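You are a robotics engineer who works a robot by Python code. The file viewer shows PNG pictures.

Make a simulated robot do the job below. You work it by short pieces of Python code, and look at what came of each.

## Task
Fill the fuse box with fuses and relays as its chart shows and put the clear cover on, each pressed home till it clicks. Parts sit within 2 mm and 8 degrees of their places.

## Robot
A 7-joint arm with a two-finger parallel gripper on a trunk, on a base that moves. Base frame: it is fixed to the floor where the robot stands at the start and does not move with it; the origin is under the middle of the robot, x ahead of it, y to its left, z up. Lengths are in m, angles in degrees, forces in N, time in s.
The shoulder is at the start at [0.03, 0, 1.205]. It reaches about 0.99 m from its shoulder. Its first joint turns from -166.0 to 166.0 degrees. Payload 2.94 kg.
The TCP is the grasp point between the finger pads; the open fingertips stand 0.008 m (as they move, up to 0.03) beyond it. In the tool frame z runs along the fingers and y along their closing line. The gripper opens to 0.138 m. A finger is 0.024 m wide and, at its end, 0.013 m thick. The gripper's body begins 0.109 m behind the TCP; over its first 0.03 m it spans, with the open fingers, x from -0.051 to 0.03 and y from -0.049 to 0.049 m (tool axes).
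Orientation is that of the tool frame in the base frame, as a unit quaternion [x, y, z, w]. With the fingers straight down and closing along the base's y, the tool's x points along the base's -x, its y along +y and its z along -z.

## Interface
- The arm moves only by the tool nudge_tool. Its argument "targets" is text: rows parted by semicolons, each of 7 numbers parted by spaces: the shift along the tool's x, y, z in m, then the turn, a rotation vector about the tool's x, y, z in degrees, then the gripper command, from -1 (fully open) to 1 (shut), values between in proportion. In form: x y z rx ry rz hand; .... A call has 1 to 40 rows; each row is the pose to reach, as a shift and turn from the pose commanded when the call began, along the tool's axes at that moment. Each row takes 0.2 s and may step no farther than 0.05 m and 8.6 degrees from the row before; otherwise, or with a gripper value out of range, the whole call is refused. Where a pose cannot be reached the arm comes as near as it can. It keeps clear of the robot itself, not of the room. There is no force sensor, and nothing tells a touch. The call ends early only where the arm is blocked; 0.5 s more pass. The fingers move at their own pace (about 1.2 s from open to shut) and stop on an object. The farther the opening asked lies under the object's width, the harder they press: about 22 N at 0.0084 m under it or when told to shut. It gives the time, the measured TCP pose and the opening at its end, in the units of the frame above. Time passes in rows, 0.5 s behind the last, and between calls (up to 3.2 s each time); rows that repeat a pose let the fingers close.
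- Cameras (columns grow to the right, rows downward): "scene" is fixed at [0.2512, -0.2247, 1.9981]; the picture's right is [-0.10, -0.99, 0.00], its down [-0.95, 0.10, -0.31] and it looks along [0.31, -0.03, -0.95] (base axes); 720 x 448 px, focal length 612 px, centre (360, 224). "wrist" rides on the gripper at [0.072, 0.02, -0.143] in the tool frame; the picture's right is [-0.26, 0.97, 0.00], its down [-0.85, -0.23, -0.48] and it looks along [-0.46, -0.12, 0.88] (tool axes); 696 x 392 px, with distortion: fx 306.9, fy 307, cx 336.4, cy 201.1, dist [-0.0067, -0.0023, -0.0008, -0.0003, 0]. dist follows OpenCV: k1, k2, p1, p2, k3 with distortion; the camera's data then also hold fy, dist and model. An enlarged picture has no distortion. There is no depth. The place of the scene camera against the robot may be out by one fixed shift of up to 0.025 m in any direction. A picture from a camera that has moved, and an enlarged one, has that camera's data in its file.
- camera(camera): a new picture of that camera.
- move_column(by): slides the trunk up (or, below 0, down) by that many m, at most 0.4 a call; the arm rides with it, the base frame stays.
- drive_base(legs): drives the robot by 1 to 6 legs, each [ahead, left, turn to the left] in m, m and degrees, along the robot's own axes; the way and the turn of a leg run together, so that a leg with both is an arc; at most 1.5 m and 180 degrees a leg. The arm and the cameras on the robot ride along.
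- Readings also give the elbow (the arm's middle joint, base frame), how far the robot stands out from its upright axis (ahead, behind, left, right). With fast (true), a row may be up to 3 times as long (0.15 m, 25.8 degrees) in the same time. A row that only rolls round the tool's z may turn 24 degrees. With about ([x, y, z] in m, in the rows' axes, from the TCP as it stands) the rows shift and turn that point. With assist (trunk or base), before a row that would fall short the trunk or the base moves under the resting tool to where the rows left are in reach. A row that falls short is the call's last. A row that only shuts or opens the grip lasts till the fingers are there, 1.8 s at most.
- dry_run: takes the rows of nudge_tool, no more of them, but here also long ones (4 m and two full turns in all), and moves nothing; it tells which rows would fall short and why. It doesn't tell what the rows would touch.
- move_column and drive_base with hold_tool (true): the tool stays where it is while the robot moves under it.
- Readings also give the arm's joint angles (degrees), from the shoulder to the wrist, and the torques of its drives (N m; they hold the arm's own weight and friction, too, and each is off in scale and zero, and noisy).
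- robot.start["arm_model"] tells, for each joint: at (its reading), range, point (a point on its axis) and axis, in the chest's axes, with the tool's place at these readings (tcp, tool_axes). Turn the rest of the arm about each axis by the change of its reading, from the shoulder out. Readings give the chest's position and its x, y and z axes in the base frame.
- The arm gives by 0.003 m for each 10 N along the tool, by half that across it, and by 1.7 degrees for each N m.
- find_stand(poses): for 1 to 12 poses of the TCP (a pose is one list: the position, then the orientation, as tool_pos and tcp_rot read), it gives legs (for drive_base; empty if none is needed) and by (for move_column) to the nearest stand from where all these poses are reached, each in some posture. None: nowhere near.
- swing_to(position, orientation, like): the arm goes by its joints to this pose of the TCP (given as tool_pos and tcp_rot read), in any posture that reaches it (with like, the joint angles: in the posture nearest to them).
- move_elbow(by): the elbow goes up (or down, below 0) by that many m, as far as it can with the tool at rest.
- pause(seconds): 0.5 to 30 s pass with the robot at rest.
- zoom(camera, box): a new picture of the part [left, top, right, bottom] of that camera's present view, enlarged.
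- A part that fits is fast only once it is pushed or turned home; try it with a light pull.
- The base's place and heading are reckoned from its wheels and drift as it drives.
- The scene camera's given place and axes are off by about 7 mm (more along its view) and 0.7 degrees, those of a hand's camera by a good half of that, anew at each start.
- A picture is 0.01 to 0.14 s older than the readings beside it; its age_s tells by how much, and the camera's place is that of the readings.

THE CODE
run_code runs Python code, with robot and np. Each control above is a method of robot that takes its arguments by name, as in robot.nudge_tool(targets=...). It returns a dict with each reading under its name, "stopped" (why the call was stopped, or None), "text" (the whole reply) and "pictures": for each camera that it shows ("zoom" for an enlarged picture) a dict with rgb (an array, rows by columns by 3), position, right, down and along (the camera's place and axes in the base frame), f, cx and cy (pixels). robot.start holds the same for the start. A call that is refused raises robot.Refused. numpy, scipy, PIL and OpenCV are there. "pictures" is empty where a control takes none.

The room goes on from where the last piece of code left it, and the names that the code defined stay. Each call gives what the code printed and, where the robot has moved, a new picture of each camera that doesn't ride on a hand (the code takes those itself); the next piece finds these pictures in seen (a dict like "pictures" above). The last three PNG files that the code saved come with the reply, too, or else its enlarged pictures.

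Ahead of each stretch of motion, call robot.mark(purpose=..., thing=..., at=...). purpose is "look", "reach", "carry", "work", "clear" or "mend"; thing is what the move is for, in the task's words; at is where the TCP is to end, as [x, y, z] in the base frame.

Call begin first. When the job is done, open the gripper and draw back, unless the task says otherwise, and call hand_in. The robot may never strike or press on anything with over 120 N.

Request:
begin()

```text
The code runs in /workdir/runs/start0.
time_s: 0.0
tool_pos: [0.4204, 0.1051, 1.176]
tcp_rot: [0.0, 1.0, -0.001, 0.0]
gripper_width: 0.1384
joint angles: [9.2, 6.3, 26.0, 108.2, -3.0, 66.2, 18.0]
joint torques: [-0.55, -10.07, -0.33, -7.73, 0.12, -0.05, 0.06]
elbow: [0.1009, 0.0039, 1.5606]
trunk travel left (down, up): [-0.425, 0.029]
robot x, y, heading: [-0.0, -0.0006, 0.0]
stands out: [0.471, 0.283, 0.283, 0.283]
chest position: [-0.0005, -0.0001, 1.2041]
chest axes: [[1.0, 0.0, 0.0], [0.0, 1.0, 0.0], [0.0, 0.0, 1.0]]
at 0 s; pictures: scene
```

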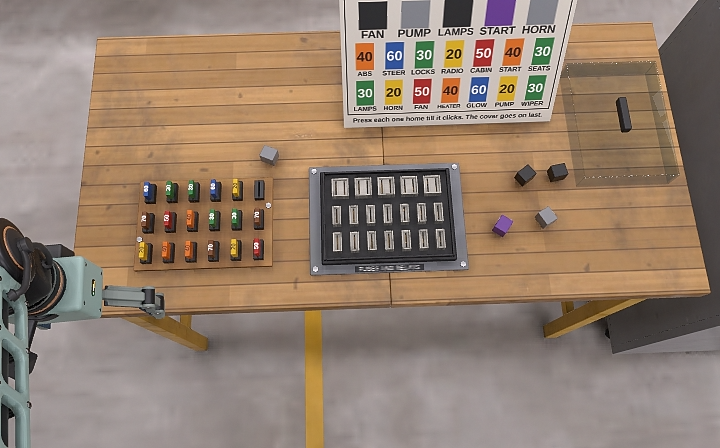

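```python
from PIL import Image
import cv2, json
print({k:v for k,v in robot.start.items() if k not in ('pictures','text')})
sc=robot.start['pictures']['scene']
print({k:v for k,v in sc.items() if k!='rgb'})
def save(p,name): Image.fromarray(p['rgb']).save(name)
z1=robot.zoom(camera='scene',box=[330,0,590,140])['pictures']['zoom']; save(z1,'chart.png')
z2=robot.zoom(camera='scene',box=[120,160,300,280])['pictures']['zoom']; save(z2,'rack.png')
z3=robot.zoom(camera='scene',box=[300,160,480,280])['pictures']['zoom']; save(z3,'box.png')
print({k:v for k,v in z3.items() if k!='rgb'}, z3['rgb'].shape)
```

```text
{'stopped': None, 'time_s': 0.0, 'tool_pos': [0.4204, 0.1051, 1.176], 'tcp_rot': [0.0, 1.0, -0.001, 0.0], 'gripper_width': 0.1384, 'joint angles': [9.2, 6.3, 26.0, 108.2, -3.0, 66.2, 18.0], 'joint torques': [-0.55, -10.07, -0.33, -7.73, 0.12, -0.05, 0.06], 'elbow': [0.1009, 0.0039, 1.5606], 'trunk travel left (down, up)': [-0.425, 0.029], 'robot x, y, heading': [-0.0, -0.0006, 0.0], 'stands out': [0.471, 0.283, 0.283, 0.283], 'chest position': [-0.0005, -0.0001, 1.2041], 'chest axes': [[1.0, 0.0, 0.0], [0.0, 1.0, 0.0], [0.0, 0.0, 1.0]], 'arm_model': {'at': [9.16, 6.26, 26.03, 108.24, -3.01, 66.15, 17.95], 'range': [[-164.0, 164.0], [-84.0, 118.0], [-147.0, 147.0], [2.0, 147.0], [-164.0, 164.0], [-115.0, 115.0], [-172.0, 172.0]], 'point': [[0.03, 0.0, -0.14], [0.03, 0.0, 0.0], [0.0416, -0.0019, 0.1074], [0.1013, 0.0037, 0.3545], [0.2125, 0.0378, 0.3405], [0.4196, 0.1049, 0.2443], [0.4196, 0.1049, 0.1743]], 'axis': [[0.0, 0.0, -1.0], [0.1592, 0.9872, 0.0], [0.1077, -0.0174, 0.994], [-0.2876, 0.9566, 0.0479], [0.8702, 0.2818, -0.4042], [-0.3082, 0.9513, -0.0001], [0.0002, 0.0, -1.0]], 'slides': [False, False, False, False, False, False, False], 'tcp': [0.4196, 0.1049,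 -0.0277], 'tool_axes': [[-1.0, 0.0, -0.0002], [0.0, 1.0, 0.0], [0.0002, 0.0, -1.0]]}}
{'position': array([ 0.2512, -0.2247,  1.9981]), 'right': array([-0.1022, -0.9948,  0.    ]), 'down': array([-0.9455,  0.0972, -0.3108]), 'along': array([ 0.3091, -0.0318, -0.9505]), 'f': 611.8, 'cx': 360.0, 'cy': 224.0, 'age_s': 0.052}
{'position': array([ 0.2512, -0.2247,  1.9981]), 'right': array([-0.1022, -0.9948,  0.    ]), 'down': array([-0.9455,  0.0972, -0.3108]), 'along': array([ 0.3091, -0.0318, -0.9505]), 'f': 2284.1, 'cx': 248.0, 'cy': 238.9, 'age_s': 0.052} (448, 720, 3)
at 0 s; pictures: chart.png, rack.png, box.png
```

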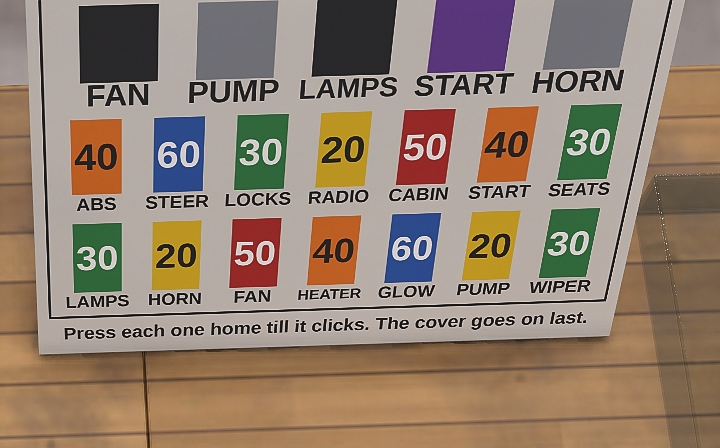

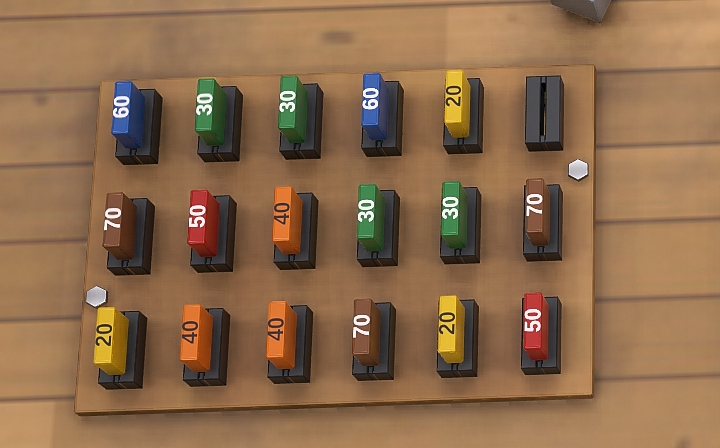

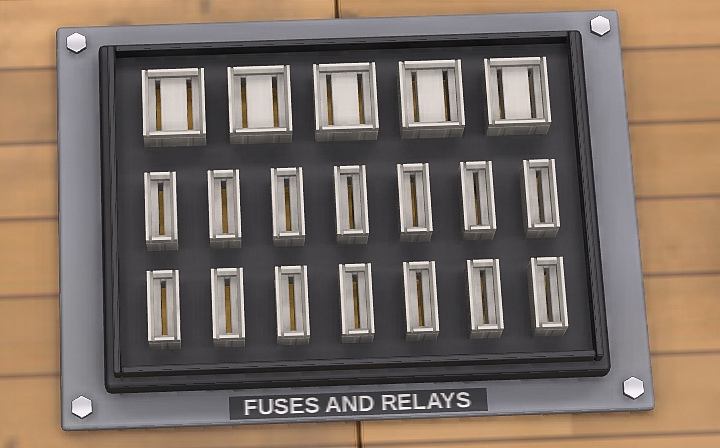

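```python
z4=robot.zoom(camera='scene',box=[470,150,590,250])['pictures']['zoom']; save(z4,'relays.png')
z5=robot.zoom(camera='scene',box=[530,40,720,200])['pictures']['zoom']; save(z5,'cover.png')
w=robot.camera(camera='wrist'); wp=w['pictures']['wrist']; save(wp,'wrist.png')
print({k:v for k,v in wp.items() if k!='rgb'})
print(w['text'])
```

```text
{'position': array([0.3461, 0.1251, 1.3211]), 'right': array([ 2.611e-01,  9.654e-01, -4.000e-04]), 'down': array([ 0.8495, -0.2295,  0.4752]), 'along': array([ 0.4585, -0.1244, -0.8799]), 'f': 306.9, 'cx': 336.4, 'cy': 201.1, 'fy': 307.0, 'dist': array([-0.0067, -0.0023, -0.0008, -0.0003,  0.    ]), 'model': 'radial', 'age_s': 0.032}
taken
at 0 s; pictures: relays.png, cover.png, wrist.png
```

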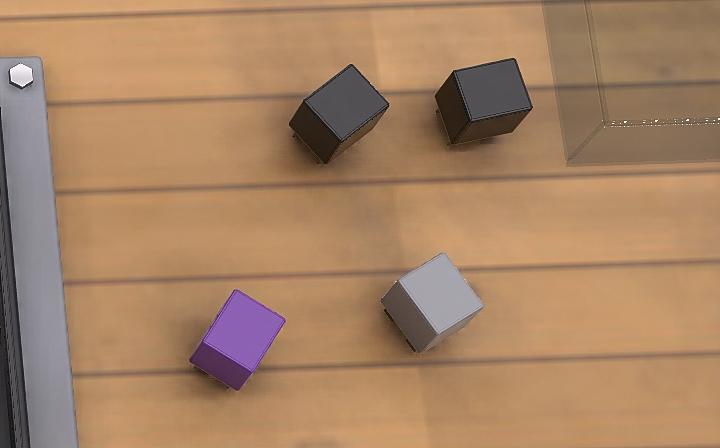

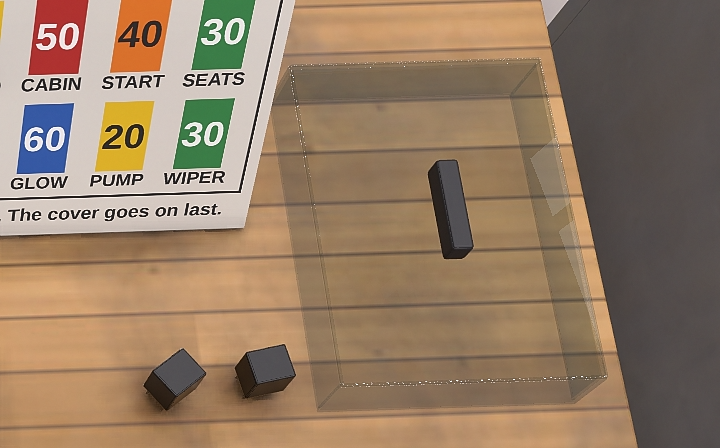

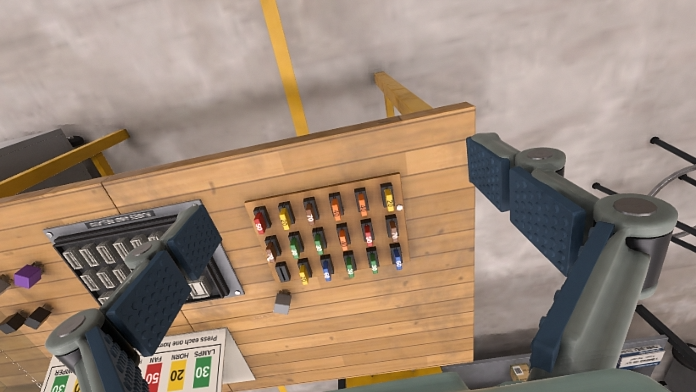

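```python
from scipy.spatial.transform import Rotation as Rot
def ray(p,uv):
    u,v=uv
    x=(u-p['cx'])/p['f']; y=(v-p['cy'])/p.get('fy',p['f'])
    if p.get('dist') is not None and np.any(p['dist']):
        K=np.array([[p['f'],0,p['cx']],[0,p['fy'],p['cy']],[0,0,1]])
        x,y=cv2.undistortPoints(np.array([[[u,v]]],float),K,np.array(p['dist']))[0,0]
    d=np.array(p['along'])+x*np.array(p['right'])+y*np.array(p['down'])
    return np.array(p['position']),d/np.linalg.norm(d)
def onz(p,uv,z):
    o,d=ray(p,uv); return o+d*(z-o[2])/d[2]
def proj(p,X):
    X=np.atleast_2d(X)-np.array(p['position'])
    c=np.stack([X@np.array(p['right']),X@np.array(p['down']),X@np.array(p['along'])],1)
    x=c[:,0]/c[:,2]; y=c[:,1]/c[:,2]
    if p.get('dist') is not None and np.any(p['dist']):
        k1,k2,p1,p2,k3=p['dist']; r2=x*x+y*y; s=1+k1*r2+k2*r2*r2+k3*r2**3
        x,y=x*s+2*p1*x*y+p2*(r2+2*x*x), y*s+p1*(r2+2*y*y)+2*p2*x*y
    return np.stack([p['cx']+p['f']*x,p['cy']+p.get('fy',p['f'])*y],1)
def tri(obs):
    A=np.zeros((3,3));b=np.zeros(3);rs=[]
    for p,uv in obs:
        o,d=ray(p,uv);M=np.eye(3)-np.outer(d,d);A+=M;b+=M@o;rs.append((o,M))
    X=np.linalg.solve(A,b)
    return X,[np.linalg.norm(M@(X-o)) for o,M in rs]
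wz1=robot.zoom(camera='wrist',box=[230,160,430,320])['pictures']['zoom']; save(wz1,'a.png')
wz2=robot.zoom(camera='wrist',box=[30,180,260,320])['pictures']['zoom']; save(wz2,'b.png')
print({k:v for k,v in wz1.items() if k!='rgb'}, wz1['rgb'].shape)
print({k:v for k,v in wz2.items() if k!='rgb'}, wz2['rgb'].shape)
```

```text
{'position': array([0.3461, 0.1251, 1.3211]), 'right': array([ 2.611e-01,  9.654e-01, -4.000e-04]), 'down': array([ 0.8495, -0.2295,  0.4752]), 'along': array([ 0.4585, -0.1244, -0.8799]), 'f': 745.8, 'cx': 363.5, 'cy': 99.7, 'age_s': 0.032} (390, 696, 3)
{'position': array([0.3461, 0.1251, 1.3211]), 'right': array([ 2.611e-01,  9.654e-01, -4.000e-04]), 'down': array([ 0.8495, -0.2295,  0.4752]), 'along': array([ 0.4585, -0.1244, -0.8799]), 'f': 844.6, 'cx': 879.2, 'cy': 57.8, 'age_s': 0.032} (390, 696, 3)
at 0 s; pictures: a.png, b.png
```

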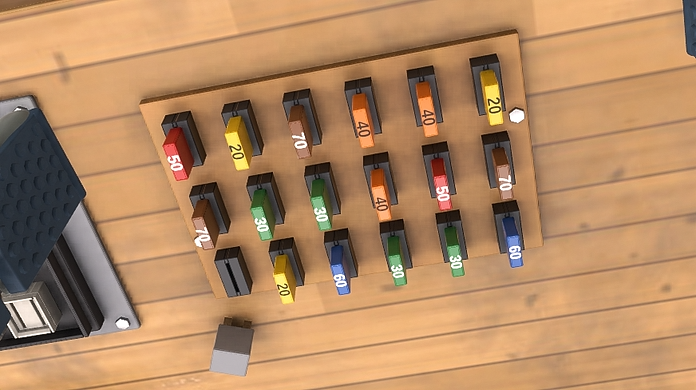

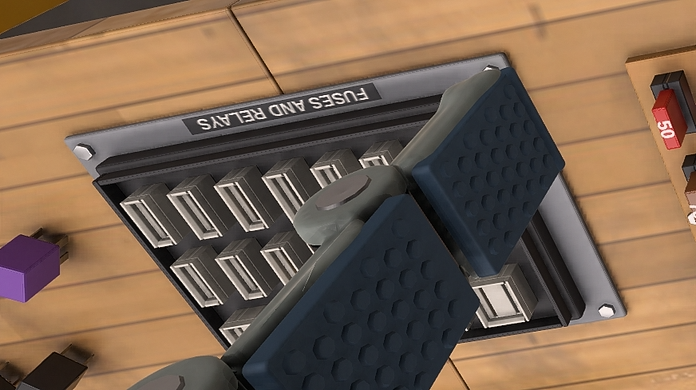

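```python
pts={'rackboltL':[(z2,(96,296)),(wz1,(517,116))],
 'boxbolt_farL':[(z3,(76,41)),(wz2,(607,311))],
 'boxbolt_nearR':[(z3,(633,387)),(wz2,(84,152))],
 'rack nearL':[(z2,(76,411)),(wz1,(518,33))],
 'rack nearR':[(z2,(592,394)),(wz1,(140,103))],
 'rack farL':[(z2,(101,81)),(wz1,(543,246))],
 'f20 nearL':[(z2,(104,335)),(wz1,(493,106))],
 'f50 nearR':[(z2,(533,320)),(wz1,(178,162))],
 'f60 farL':[(z2,(122,106)),(wz1,(515,252))],
 'f20 farR':[(z2,(454,95)),(wz1,(284,288))],
}
for k,v in pts.items():
    X,r=tri(v); print(k,X.round(4),np.round(r,4))
```

```text
rackboltL [0.6319 0.1644 0.8581] [0.0036 0.0036]
boxbolt_farL [ 0.7358 -0.1838  0.8685] [0.0032 0.0032]
boxbolt_nearR [ 0.5155 -0.4487  0.8735] [0.0028 0.0028]
rack nearL [0.5724 0.1765 0.851 ] [0.0041 0.0041]
rack nearR [ 0.5492 -0.089   0.8669] [0.0042 0.0042]
rack farL [0.755  0.1643 0.8559] [0.0025 0.0025]
f20 nearL [0.5983 0.1476 0.8948] [0.0038 0.0038]
f50 nearR [ 0.5821 -0.0661  0.9009] [0.0034 0.0034]
f60 farL [0.7235 0.1407 0.8925] [0.0026 0.0026]
f20 farR [ 0.7081 -0.032   0.8989] [0.0034 0.0034]
at 0 s; pictures: none, as the robot has not moved
```

```python
def zoom(cam,box,name=None,up=1):
    p=robot.zoom(camera=cam,box=[float(b) for b in box])['pictures']['zoom']
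    if name:
        im=Image.fromarray(p['rgb'])
        if up!=1: im=im.resize((int(im.width*up),int(im.height*up)),Image.LANCZOS)
        im.save(name)
    return p
za=zoom('scene',[325,168,405,218],'a.png',2)
zb=zoom('wrist',[240,190,320,235],'b.png',2)
zc=zoom('wrist',[245,275,325,320],'c.png',2)
print(za['f'],zb['f'],zc['f'])
```

```text
5481.8 2653.3 2643.3
at 0 s; pictures: a.png, b.png, c.png
```

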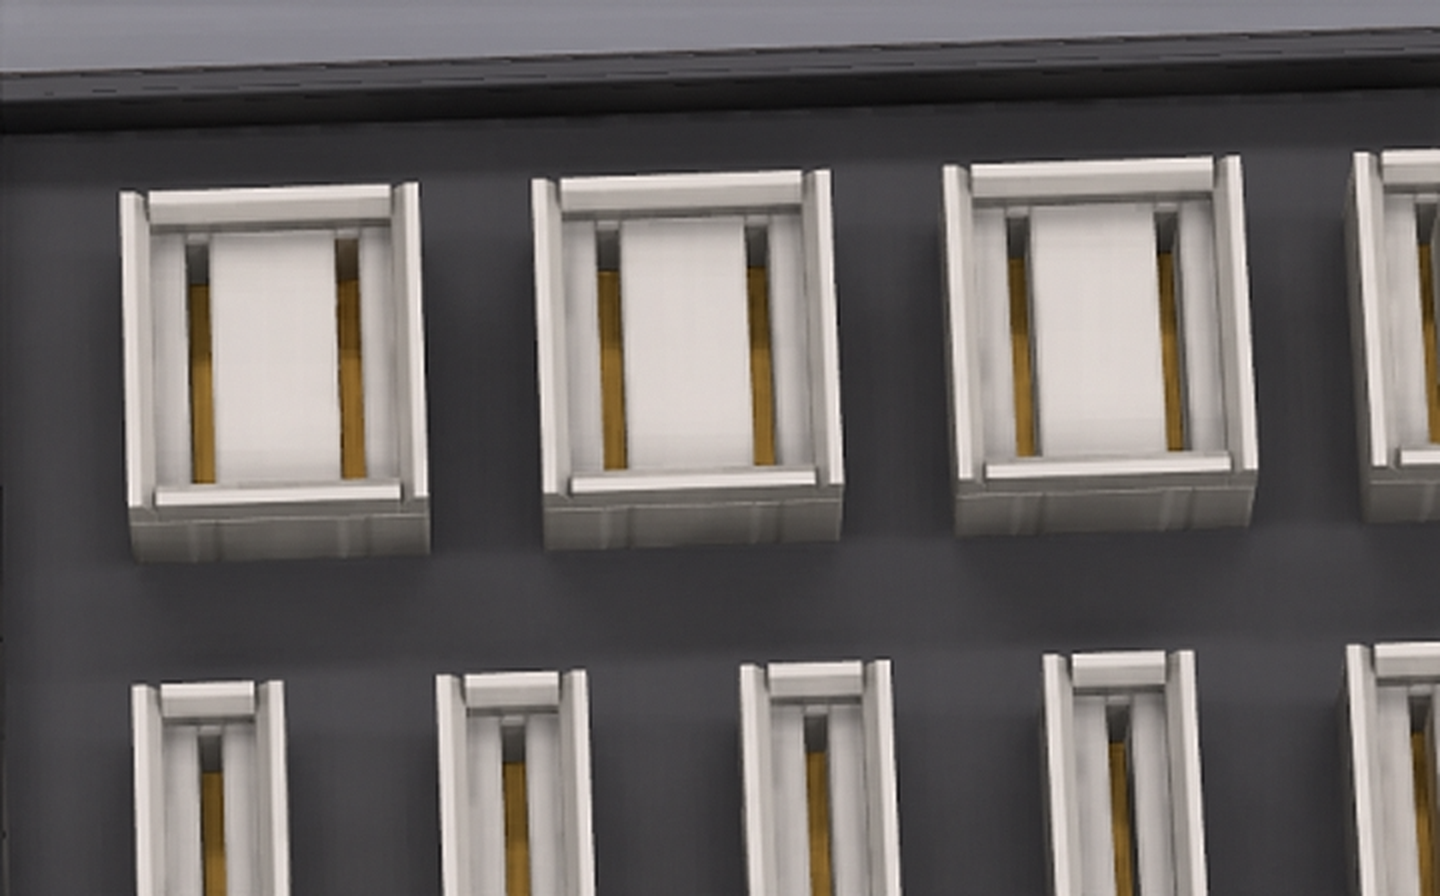

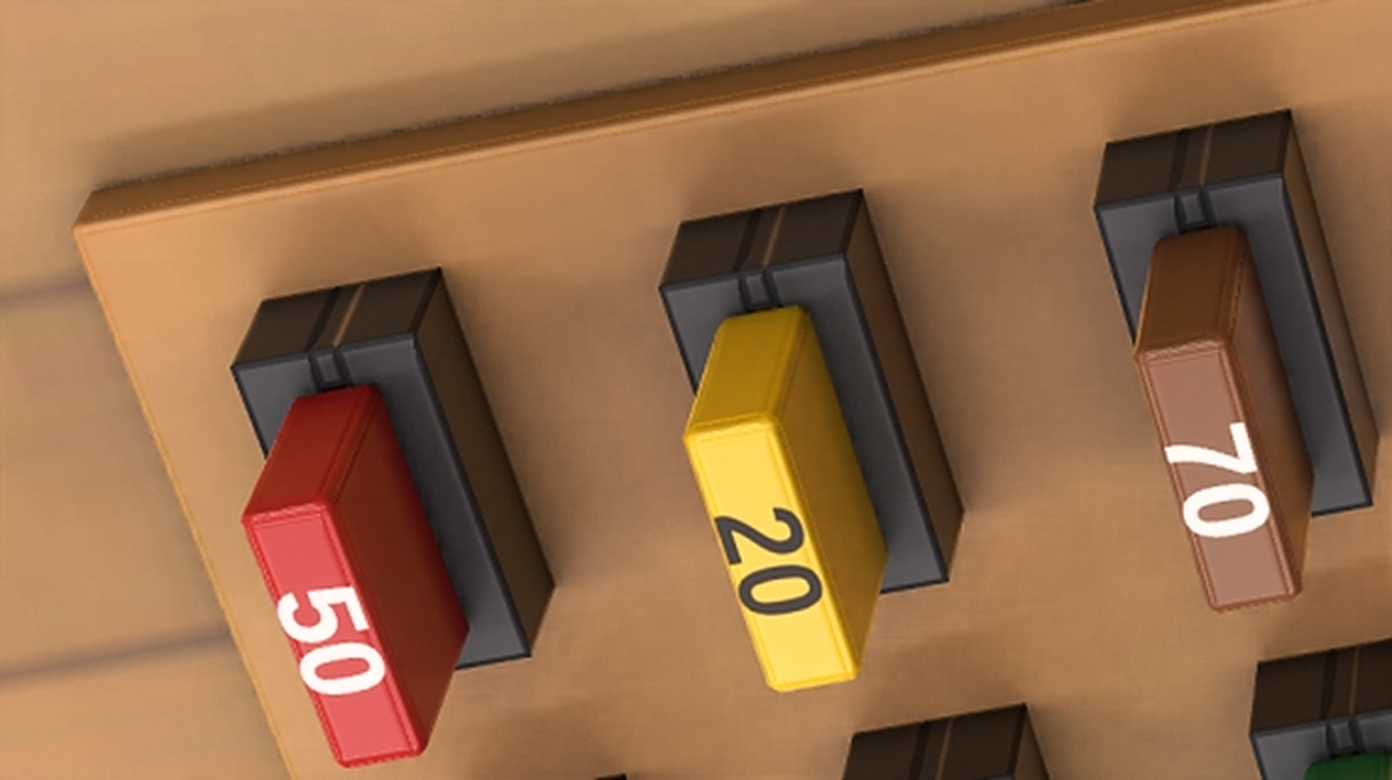

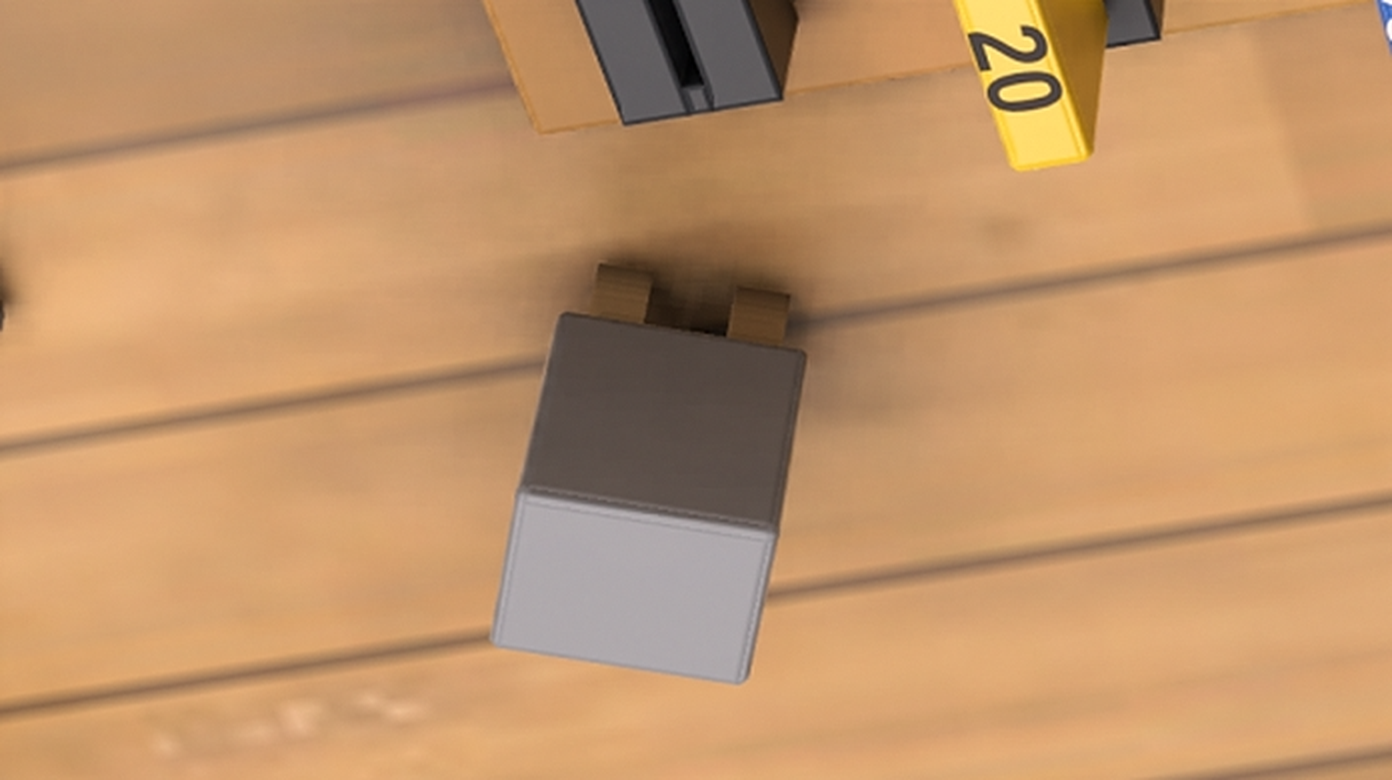

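```python
for n,uv,z in [('edgeL',(170,314),.855),('edgeM',(390,306),.855),('edgeR',(708,296),.855),('farR',(655,22),.855),('farL',(97,38),.855),
  ('legL foot',(205,345),0),('legR foot',(548,335),0),('chart BL',(345,128),.855),('chart BR',(549,121),.855),('handle',(623,113),.93),
  ('purple',(504,223),.895),('grey',(548,215),.895),('black1',(527,172),.895),('black2',(559,170),.895),('greyL',(269,153),.895),
  ('sockR0',(340,186),.88),('sockR4',(432,184),.88),('f0',(338,240),.88),('f6',(440,238),.88),('cab',(612,352),0),('cab2',(720,345),0)]:
    print(n,onz(sc,uv,z).round(3))
q=[0,1,0,0]
poses=[[0.73,0.15,0.89]+q,[0.59,0.15,0.89]+q,[0.58,-0.07,0.89]+q,[0.70,-0.43,0.89]+q,[0.58,-0.43,0.89]+q,[0.73,0.15,0.97]+q,[0.70,-0.43,0.97]+q]
print(robot.find_stand(poses=poses)['text'])
print(robot.find_stand(poses=poses+[[0.69,-0.65,0.89]+q])['text'])
print(robot.find_stand(poses=poses+[[0.69,-0.65,0.89]+q,[0.78,-0.8,0.92]+q])['text'])
```

```text
edgeL [0.483 0.11  0.855]
edgeM [ 0.456 -0.303  0.855]
edgeR [ 0.413 -0.904  0.855]
farR [ 1.022 -0.958  0.855]
farL [1.106 0.264 0.855]
legL foot [0.543 0.248 0.   ]
legR foot [ 0.462 -0.859  0.   ]
chart BL [ 0.834 -0.253  0.855]
chart BR [ 0.807 -0.677  0.855]
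handle [ 0.773 -0.795  0.93 ]
purple [ 0.584 -0.534  0.895]
grey [ 0.591 -0.62   0.895]
black1 [ 0.683 -0.597  0.895]
black2 [ 0.681 -0.66   0.895]
greyL [ 0.775 -0.098  0.895]
sockR0 [ 0.697 -0.231  0.88 ]
sockR4 [ 0.683 -0.411  0.88 ]
f0 [ 0.587 -0.217  0.88 ]
f6 [ 0.571 -0.411  0.88 ]
cab [ 0.387 -1.053  0.   ]
cab2 [ 0.374 -1.405  0.   ]
legs: [[0.225, -0.075, 0.0]]
by: 0.0
legs: [[0.3, -0.225, 0.0]]
by: 0.0
legs: [[0.3, -0.3, 0.0]]
by: 0.0
at 0 s; pictures: scene
```

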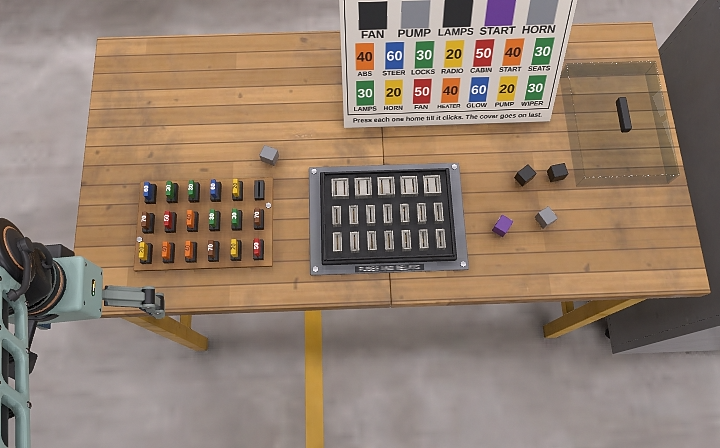

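```python
for uv in [(474,107),(300,142),(105,183)]: print(onz(wp,uv,0.855).round(3))
print(robot.dry_run(targets='0 0 0.2 0 0 0 0')['text'])
r=robot.camera(camera='wrist'); print({k:v for k,v in r.items() if k!='pictures'})
zr=zoom('scene',[485,205,565,245],'a.png',2)
zr2=zoom('scene',[505,152,585,192],'b.png',2)
zr3=zoom('scene',[325,200,405,275],'c.png',2)
```

```text
[0.489 0.298 0.855]
[0.473 0.032 0.855]
[ 0.454 -0.307  0.855]
every row is in reach
{'stopped': None, 'text': 'taken', 'taken': ''}
at 0 s; pictures: scene, a.png, b.png, c.png
```

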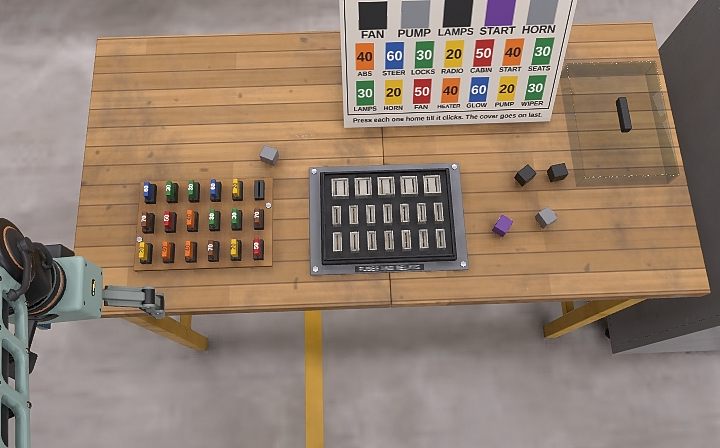

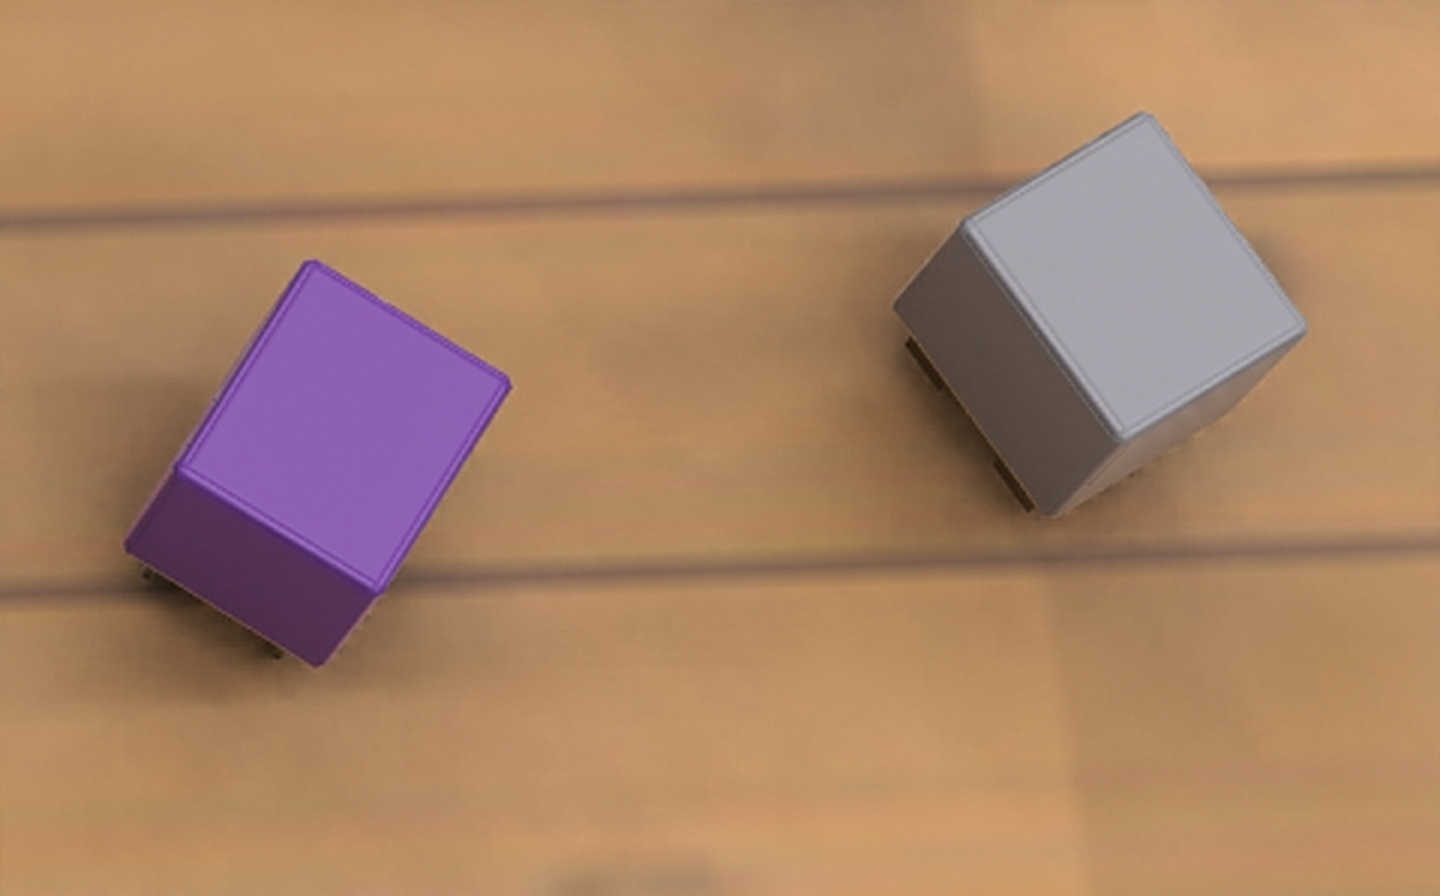

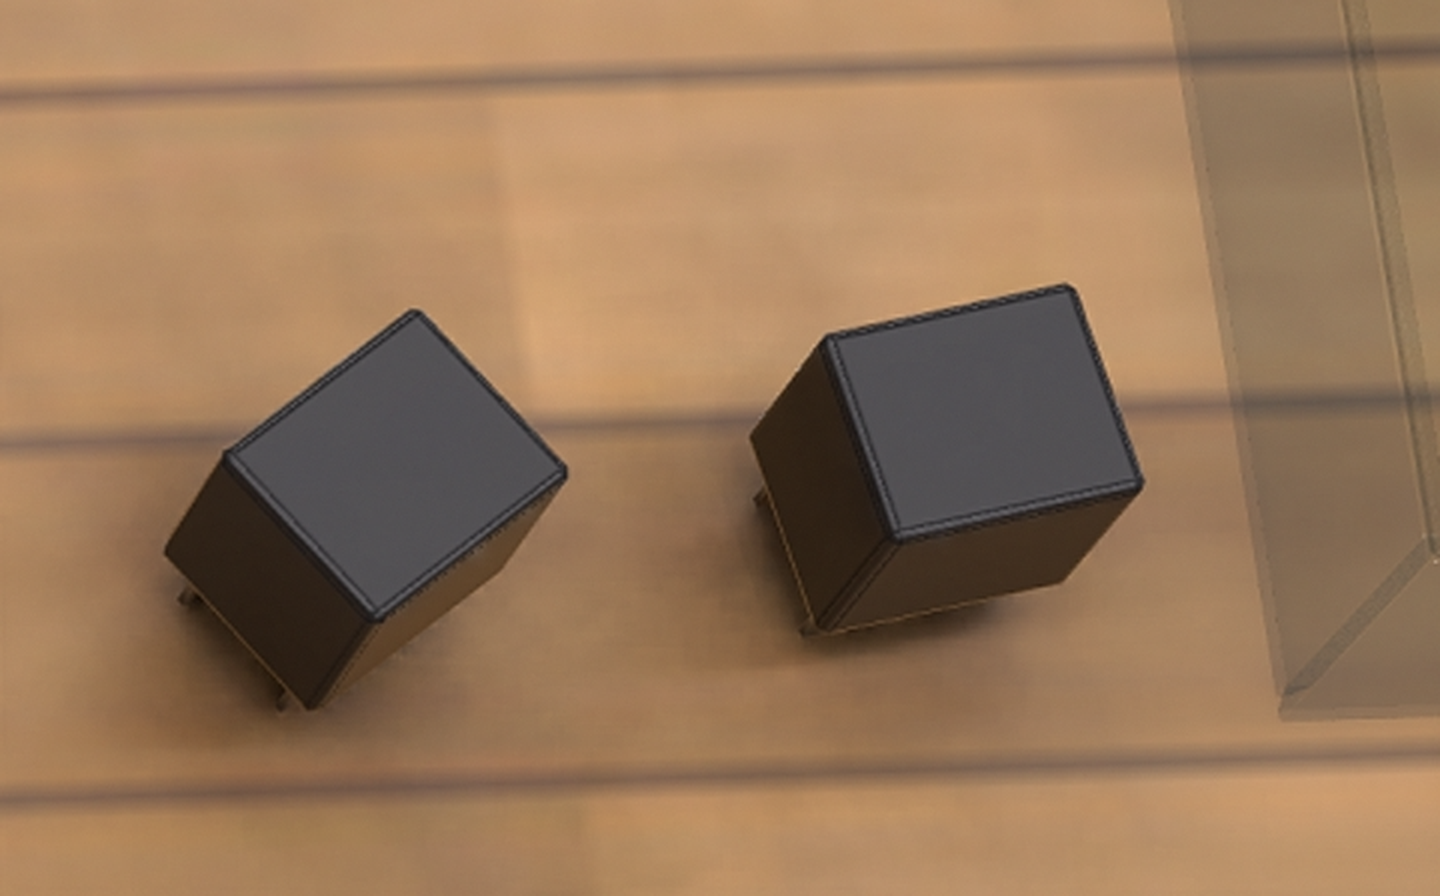

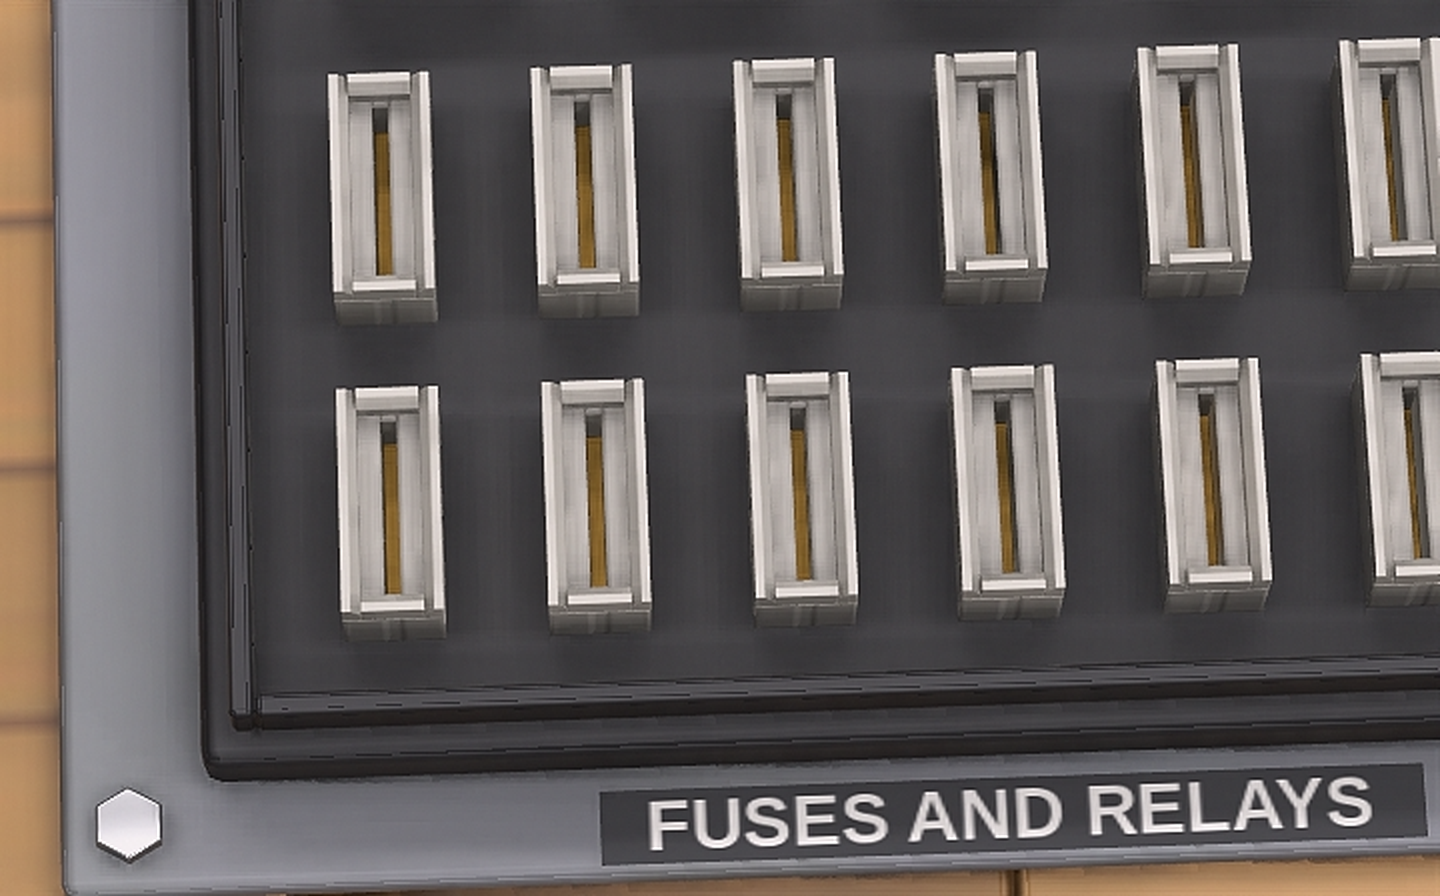

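```python
def rect(p,uvs,z,s=2):
    P=np.array([onz(p,((u+.5)/s-.5,(v+.5)/s-.5),z) for u,v in uvs])
    e=[P[(i+1)%4]-P[i] for i in range(4)]
    return P.mean(0).round(4),[(round(np.linalg.norm(x)*1000,1),round(np.degrees(np.arctan2(x[1],x[0])),1)) for x in e]
print('purple',rect(zr,[(308,258),(514,382),(378,596),(172,468)],.895))
print('grey',rect(zr,[(1148,109),(1309,328),(1120,446),(960,224)],.895))
print('black1',rect(zr2,[(416,306),(571,472),(374,622),(220,455)],.895))
print('black2',rect(zr2,[(1073,281),(1145,488),(893,545),(823,337)],.895))
print('greyL',rect(zc,[(519,487),(779,527),(746,686),(489,644)],.895))
robot.mark(purpose='reach',thing='fuses in the rack',at=[0.59,-0.13,1.176])
r=robot.drive_base(legs=[[0.17,-0.24,0]])
print(r['text'])
w1=robot.camera(camera='wrist')['pictures']['wrist']; save(w1,'a.png'); print({k:v for k,v in w1.items() if k!='rgb'})
```

```text
purple (array([ 0.5825, -0.5335,  0.895 ]), [(np.float64(24.9), np.float64(-129.6)), (np.float64(28.6), np.float64(139.9)), (np.float64(25.0), np.float64(49.8)), (np.float64(28.3), np.float64(-40.3))])
grey (array([ 0.5904, -0.6197,  0.895 ]), [(np.float64(28.6), np.float64(-155.1)), (np.float64(25.0), np.float64(115.8)), (np.float64(28.7), np.float64(24.7)), (np.float64(24.8), np.float64(-64.4))])
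black1 (array([ 0.6811, -0.5962,  0.895 ]), [(np.float64(24.7), np.float64(-148.1)), (np.float64(28.7), np.float64(121.6)), (np.float64(24.6), np.float64(31.8)), (np.float64(28.7), np.float64(-58.2))])
black2 (array([ 0.6805, -0.6608,  0.895 ]), [(np.float64(24.9), np.float64(-173.7)), (np.float64(28.7), np.float64(97.5)), (np.float64(25.0), np.float64(6.2)), (np.float64(28.7), np.float64(-82.5))])
greyL (array([ 0.7711, -0.1013,  0.895 ]), [(np.float64(29.3), np.float64(62.6)), (np.float64(26.0), np.float64(-27.6)), (np.float64(29.6), np.float64(-118.4)), (np.float64(25.5), np.float64(151.7))])
time_s: 2.8
tool_pos: [0.5871, -0.1308, 1.1773]
tcp_rot: [0.0, 1.0, -0.001, 0.0]
gripper_width: 0.1384
joint angles: [9.2, 6.3, 26.0, 108.2, -3.0, 66.2, 17.9]
joint torques: [-0.87, -10.41, -0.28, -7.56, 0.03, -0.11, 0.11]
elbow: [0.2711, -0.2332, 1.5581]
trunk travel left (down, up): [-0.425, 0.029]
robot x, y, heading: [0.1705, -0.2382, 0.1]
stands out: [0.47, 0.283, 0.283, 0.283]
chest position: [0.1675, -0.2363, 1.2036]
chest axes: [[1.0, 0.0004, 0.0002], [-0.0004, 1.0, -0.0001], [-0.0002, 0.0001, 1.0]]
{'position': array([ 0.5143, -0.1105,  1.3208]), 'right': array([ 2.621e-01,  9.650e-01, -4.000e-04]), 'down': array([ 0.8488, -0.2304,  0.4759]), 'along': array([ 0.4592, -0.1251, -0.8794]), 'f': 306.9, 'cx': 336.4, 'cy': 201.1, 'fy': 307.0, 'dist': array([-0.0067, -0.0023, -0.0008, -0.0003,  0.    ]), 'model': 'radial', 'age_s': 0.024}
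at 3 s; pictures: scene, a.png
```

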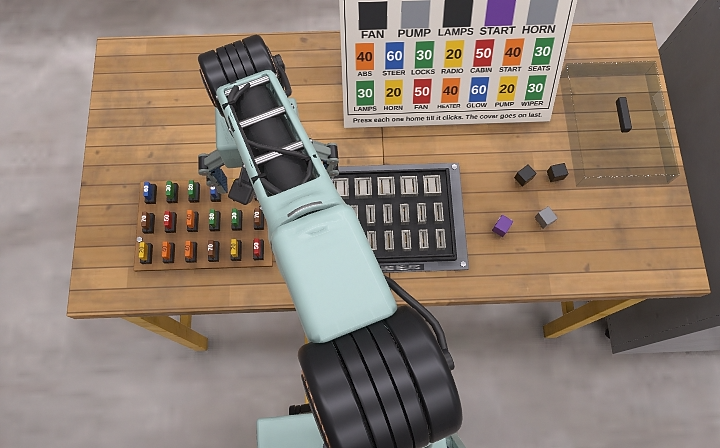

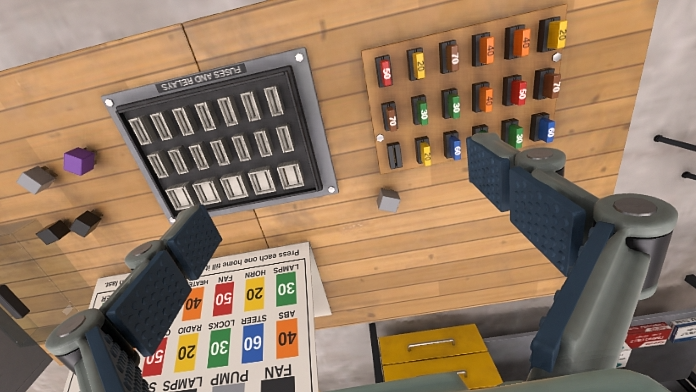

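```python
import time
VIEWS={}
def tiles(name,region,mag=5,cam='wrist'):
    W,H=(696,392) if cam=='wrist' else (720,448)
    tw,th=W/mag,H/mag
    l,t,r_,b=region
    nx=max(1,int(np.ceil((r_-l-6)/(tw-6)))); ny=max(1,int(np.ceil((b-t-6)/(th-6))))
    xs=np.linspace(l,r_-tw,nx) if nx>1 else [(l+r_-tw)/2]
    ys=np.linspace(t,b-th,ny) if ny>1 else [(t+b-th)/2]
    out=[]
    for y in ys:
        for x in xs:
            x=min(max(x,0),W-tw-0.01); y=min(max(y,0),H-th-0.01)
            out.append(robot.zoom(camera=cam,box=[float(x),float(y),float(x+tw),float(y+th)])['pictures']['zoom'])
    VIEWS.setdefault(name,[]).extend(out)
    return out
t0=time.time()
T=tiles('v1',[95,35,350,230])
T2=tiles('v1',[355,0,580,220])
print(time.time()-t0,len(T),len(T2))
for p in T[:4]: print(p['f'],p['cx'],p['cy'],p['rgb'].shape,p['position'],p['along'])
za=zoom('wrist',[235,150,315,200],'a.png',2)
zb=zoom('wrist',[215,80,295,130],'b.png',2)
zc_=zoom('wrist',[365,130,445,215],'c.png',2)
```

```text
6.770902633666992 6 6
1506.9 1195.2 819.7 (390, 696, 3) [ 0.5143 -0.1105  1.3208] [ 0.4592 -0.1251 -0.8794]
1519.9 625.7 823.4 (390, 696, 3) [ 0.5143 -0.1105  1.3208] [ 0.4592 -0.1251 -0.8794]
1516.6 1199.9 534.5 (390, 696, 3) [ 0.5143 -0.1105  1.3208] [ 0.4592 -0.1251 -0.8794]
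1523.1 626.2 535.1 (390, 696, 3) [ 0.5143 -0.1105  1.3208] [ 0.4592 -0.1251 -0.8794]
at 3 s; pictures: a.png, b.png, c.png
```

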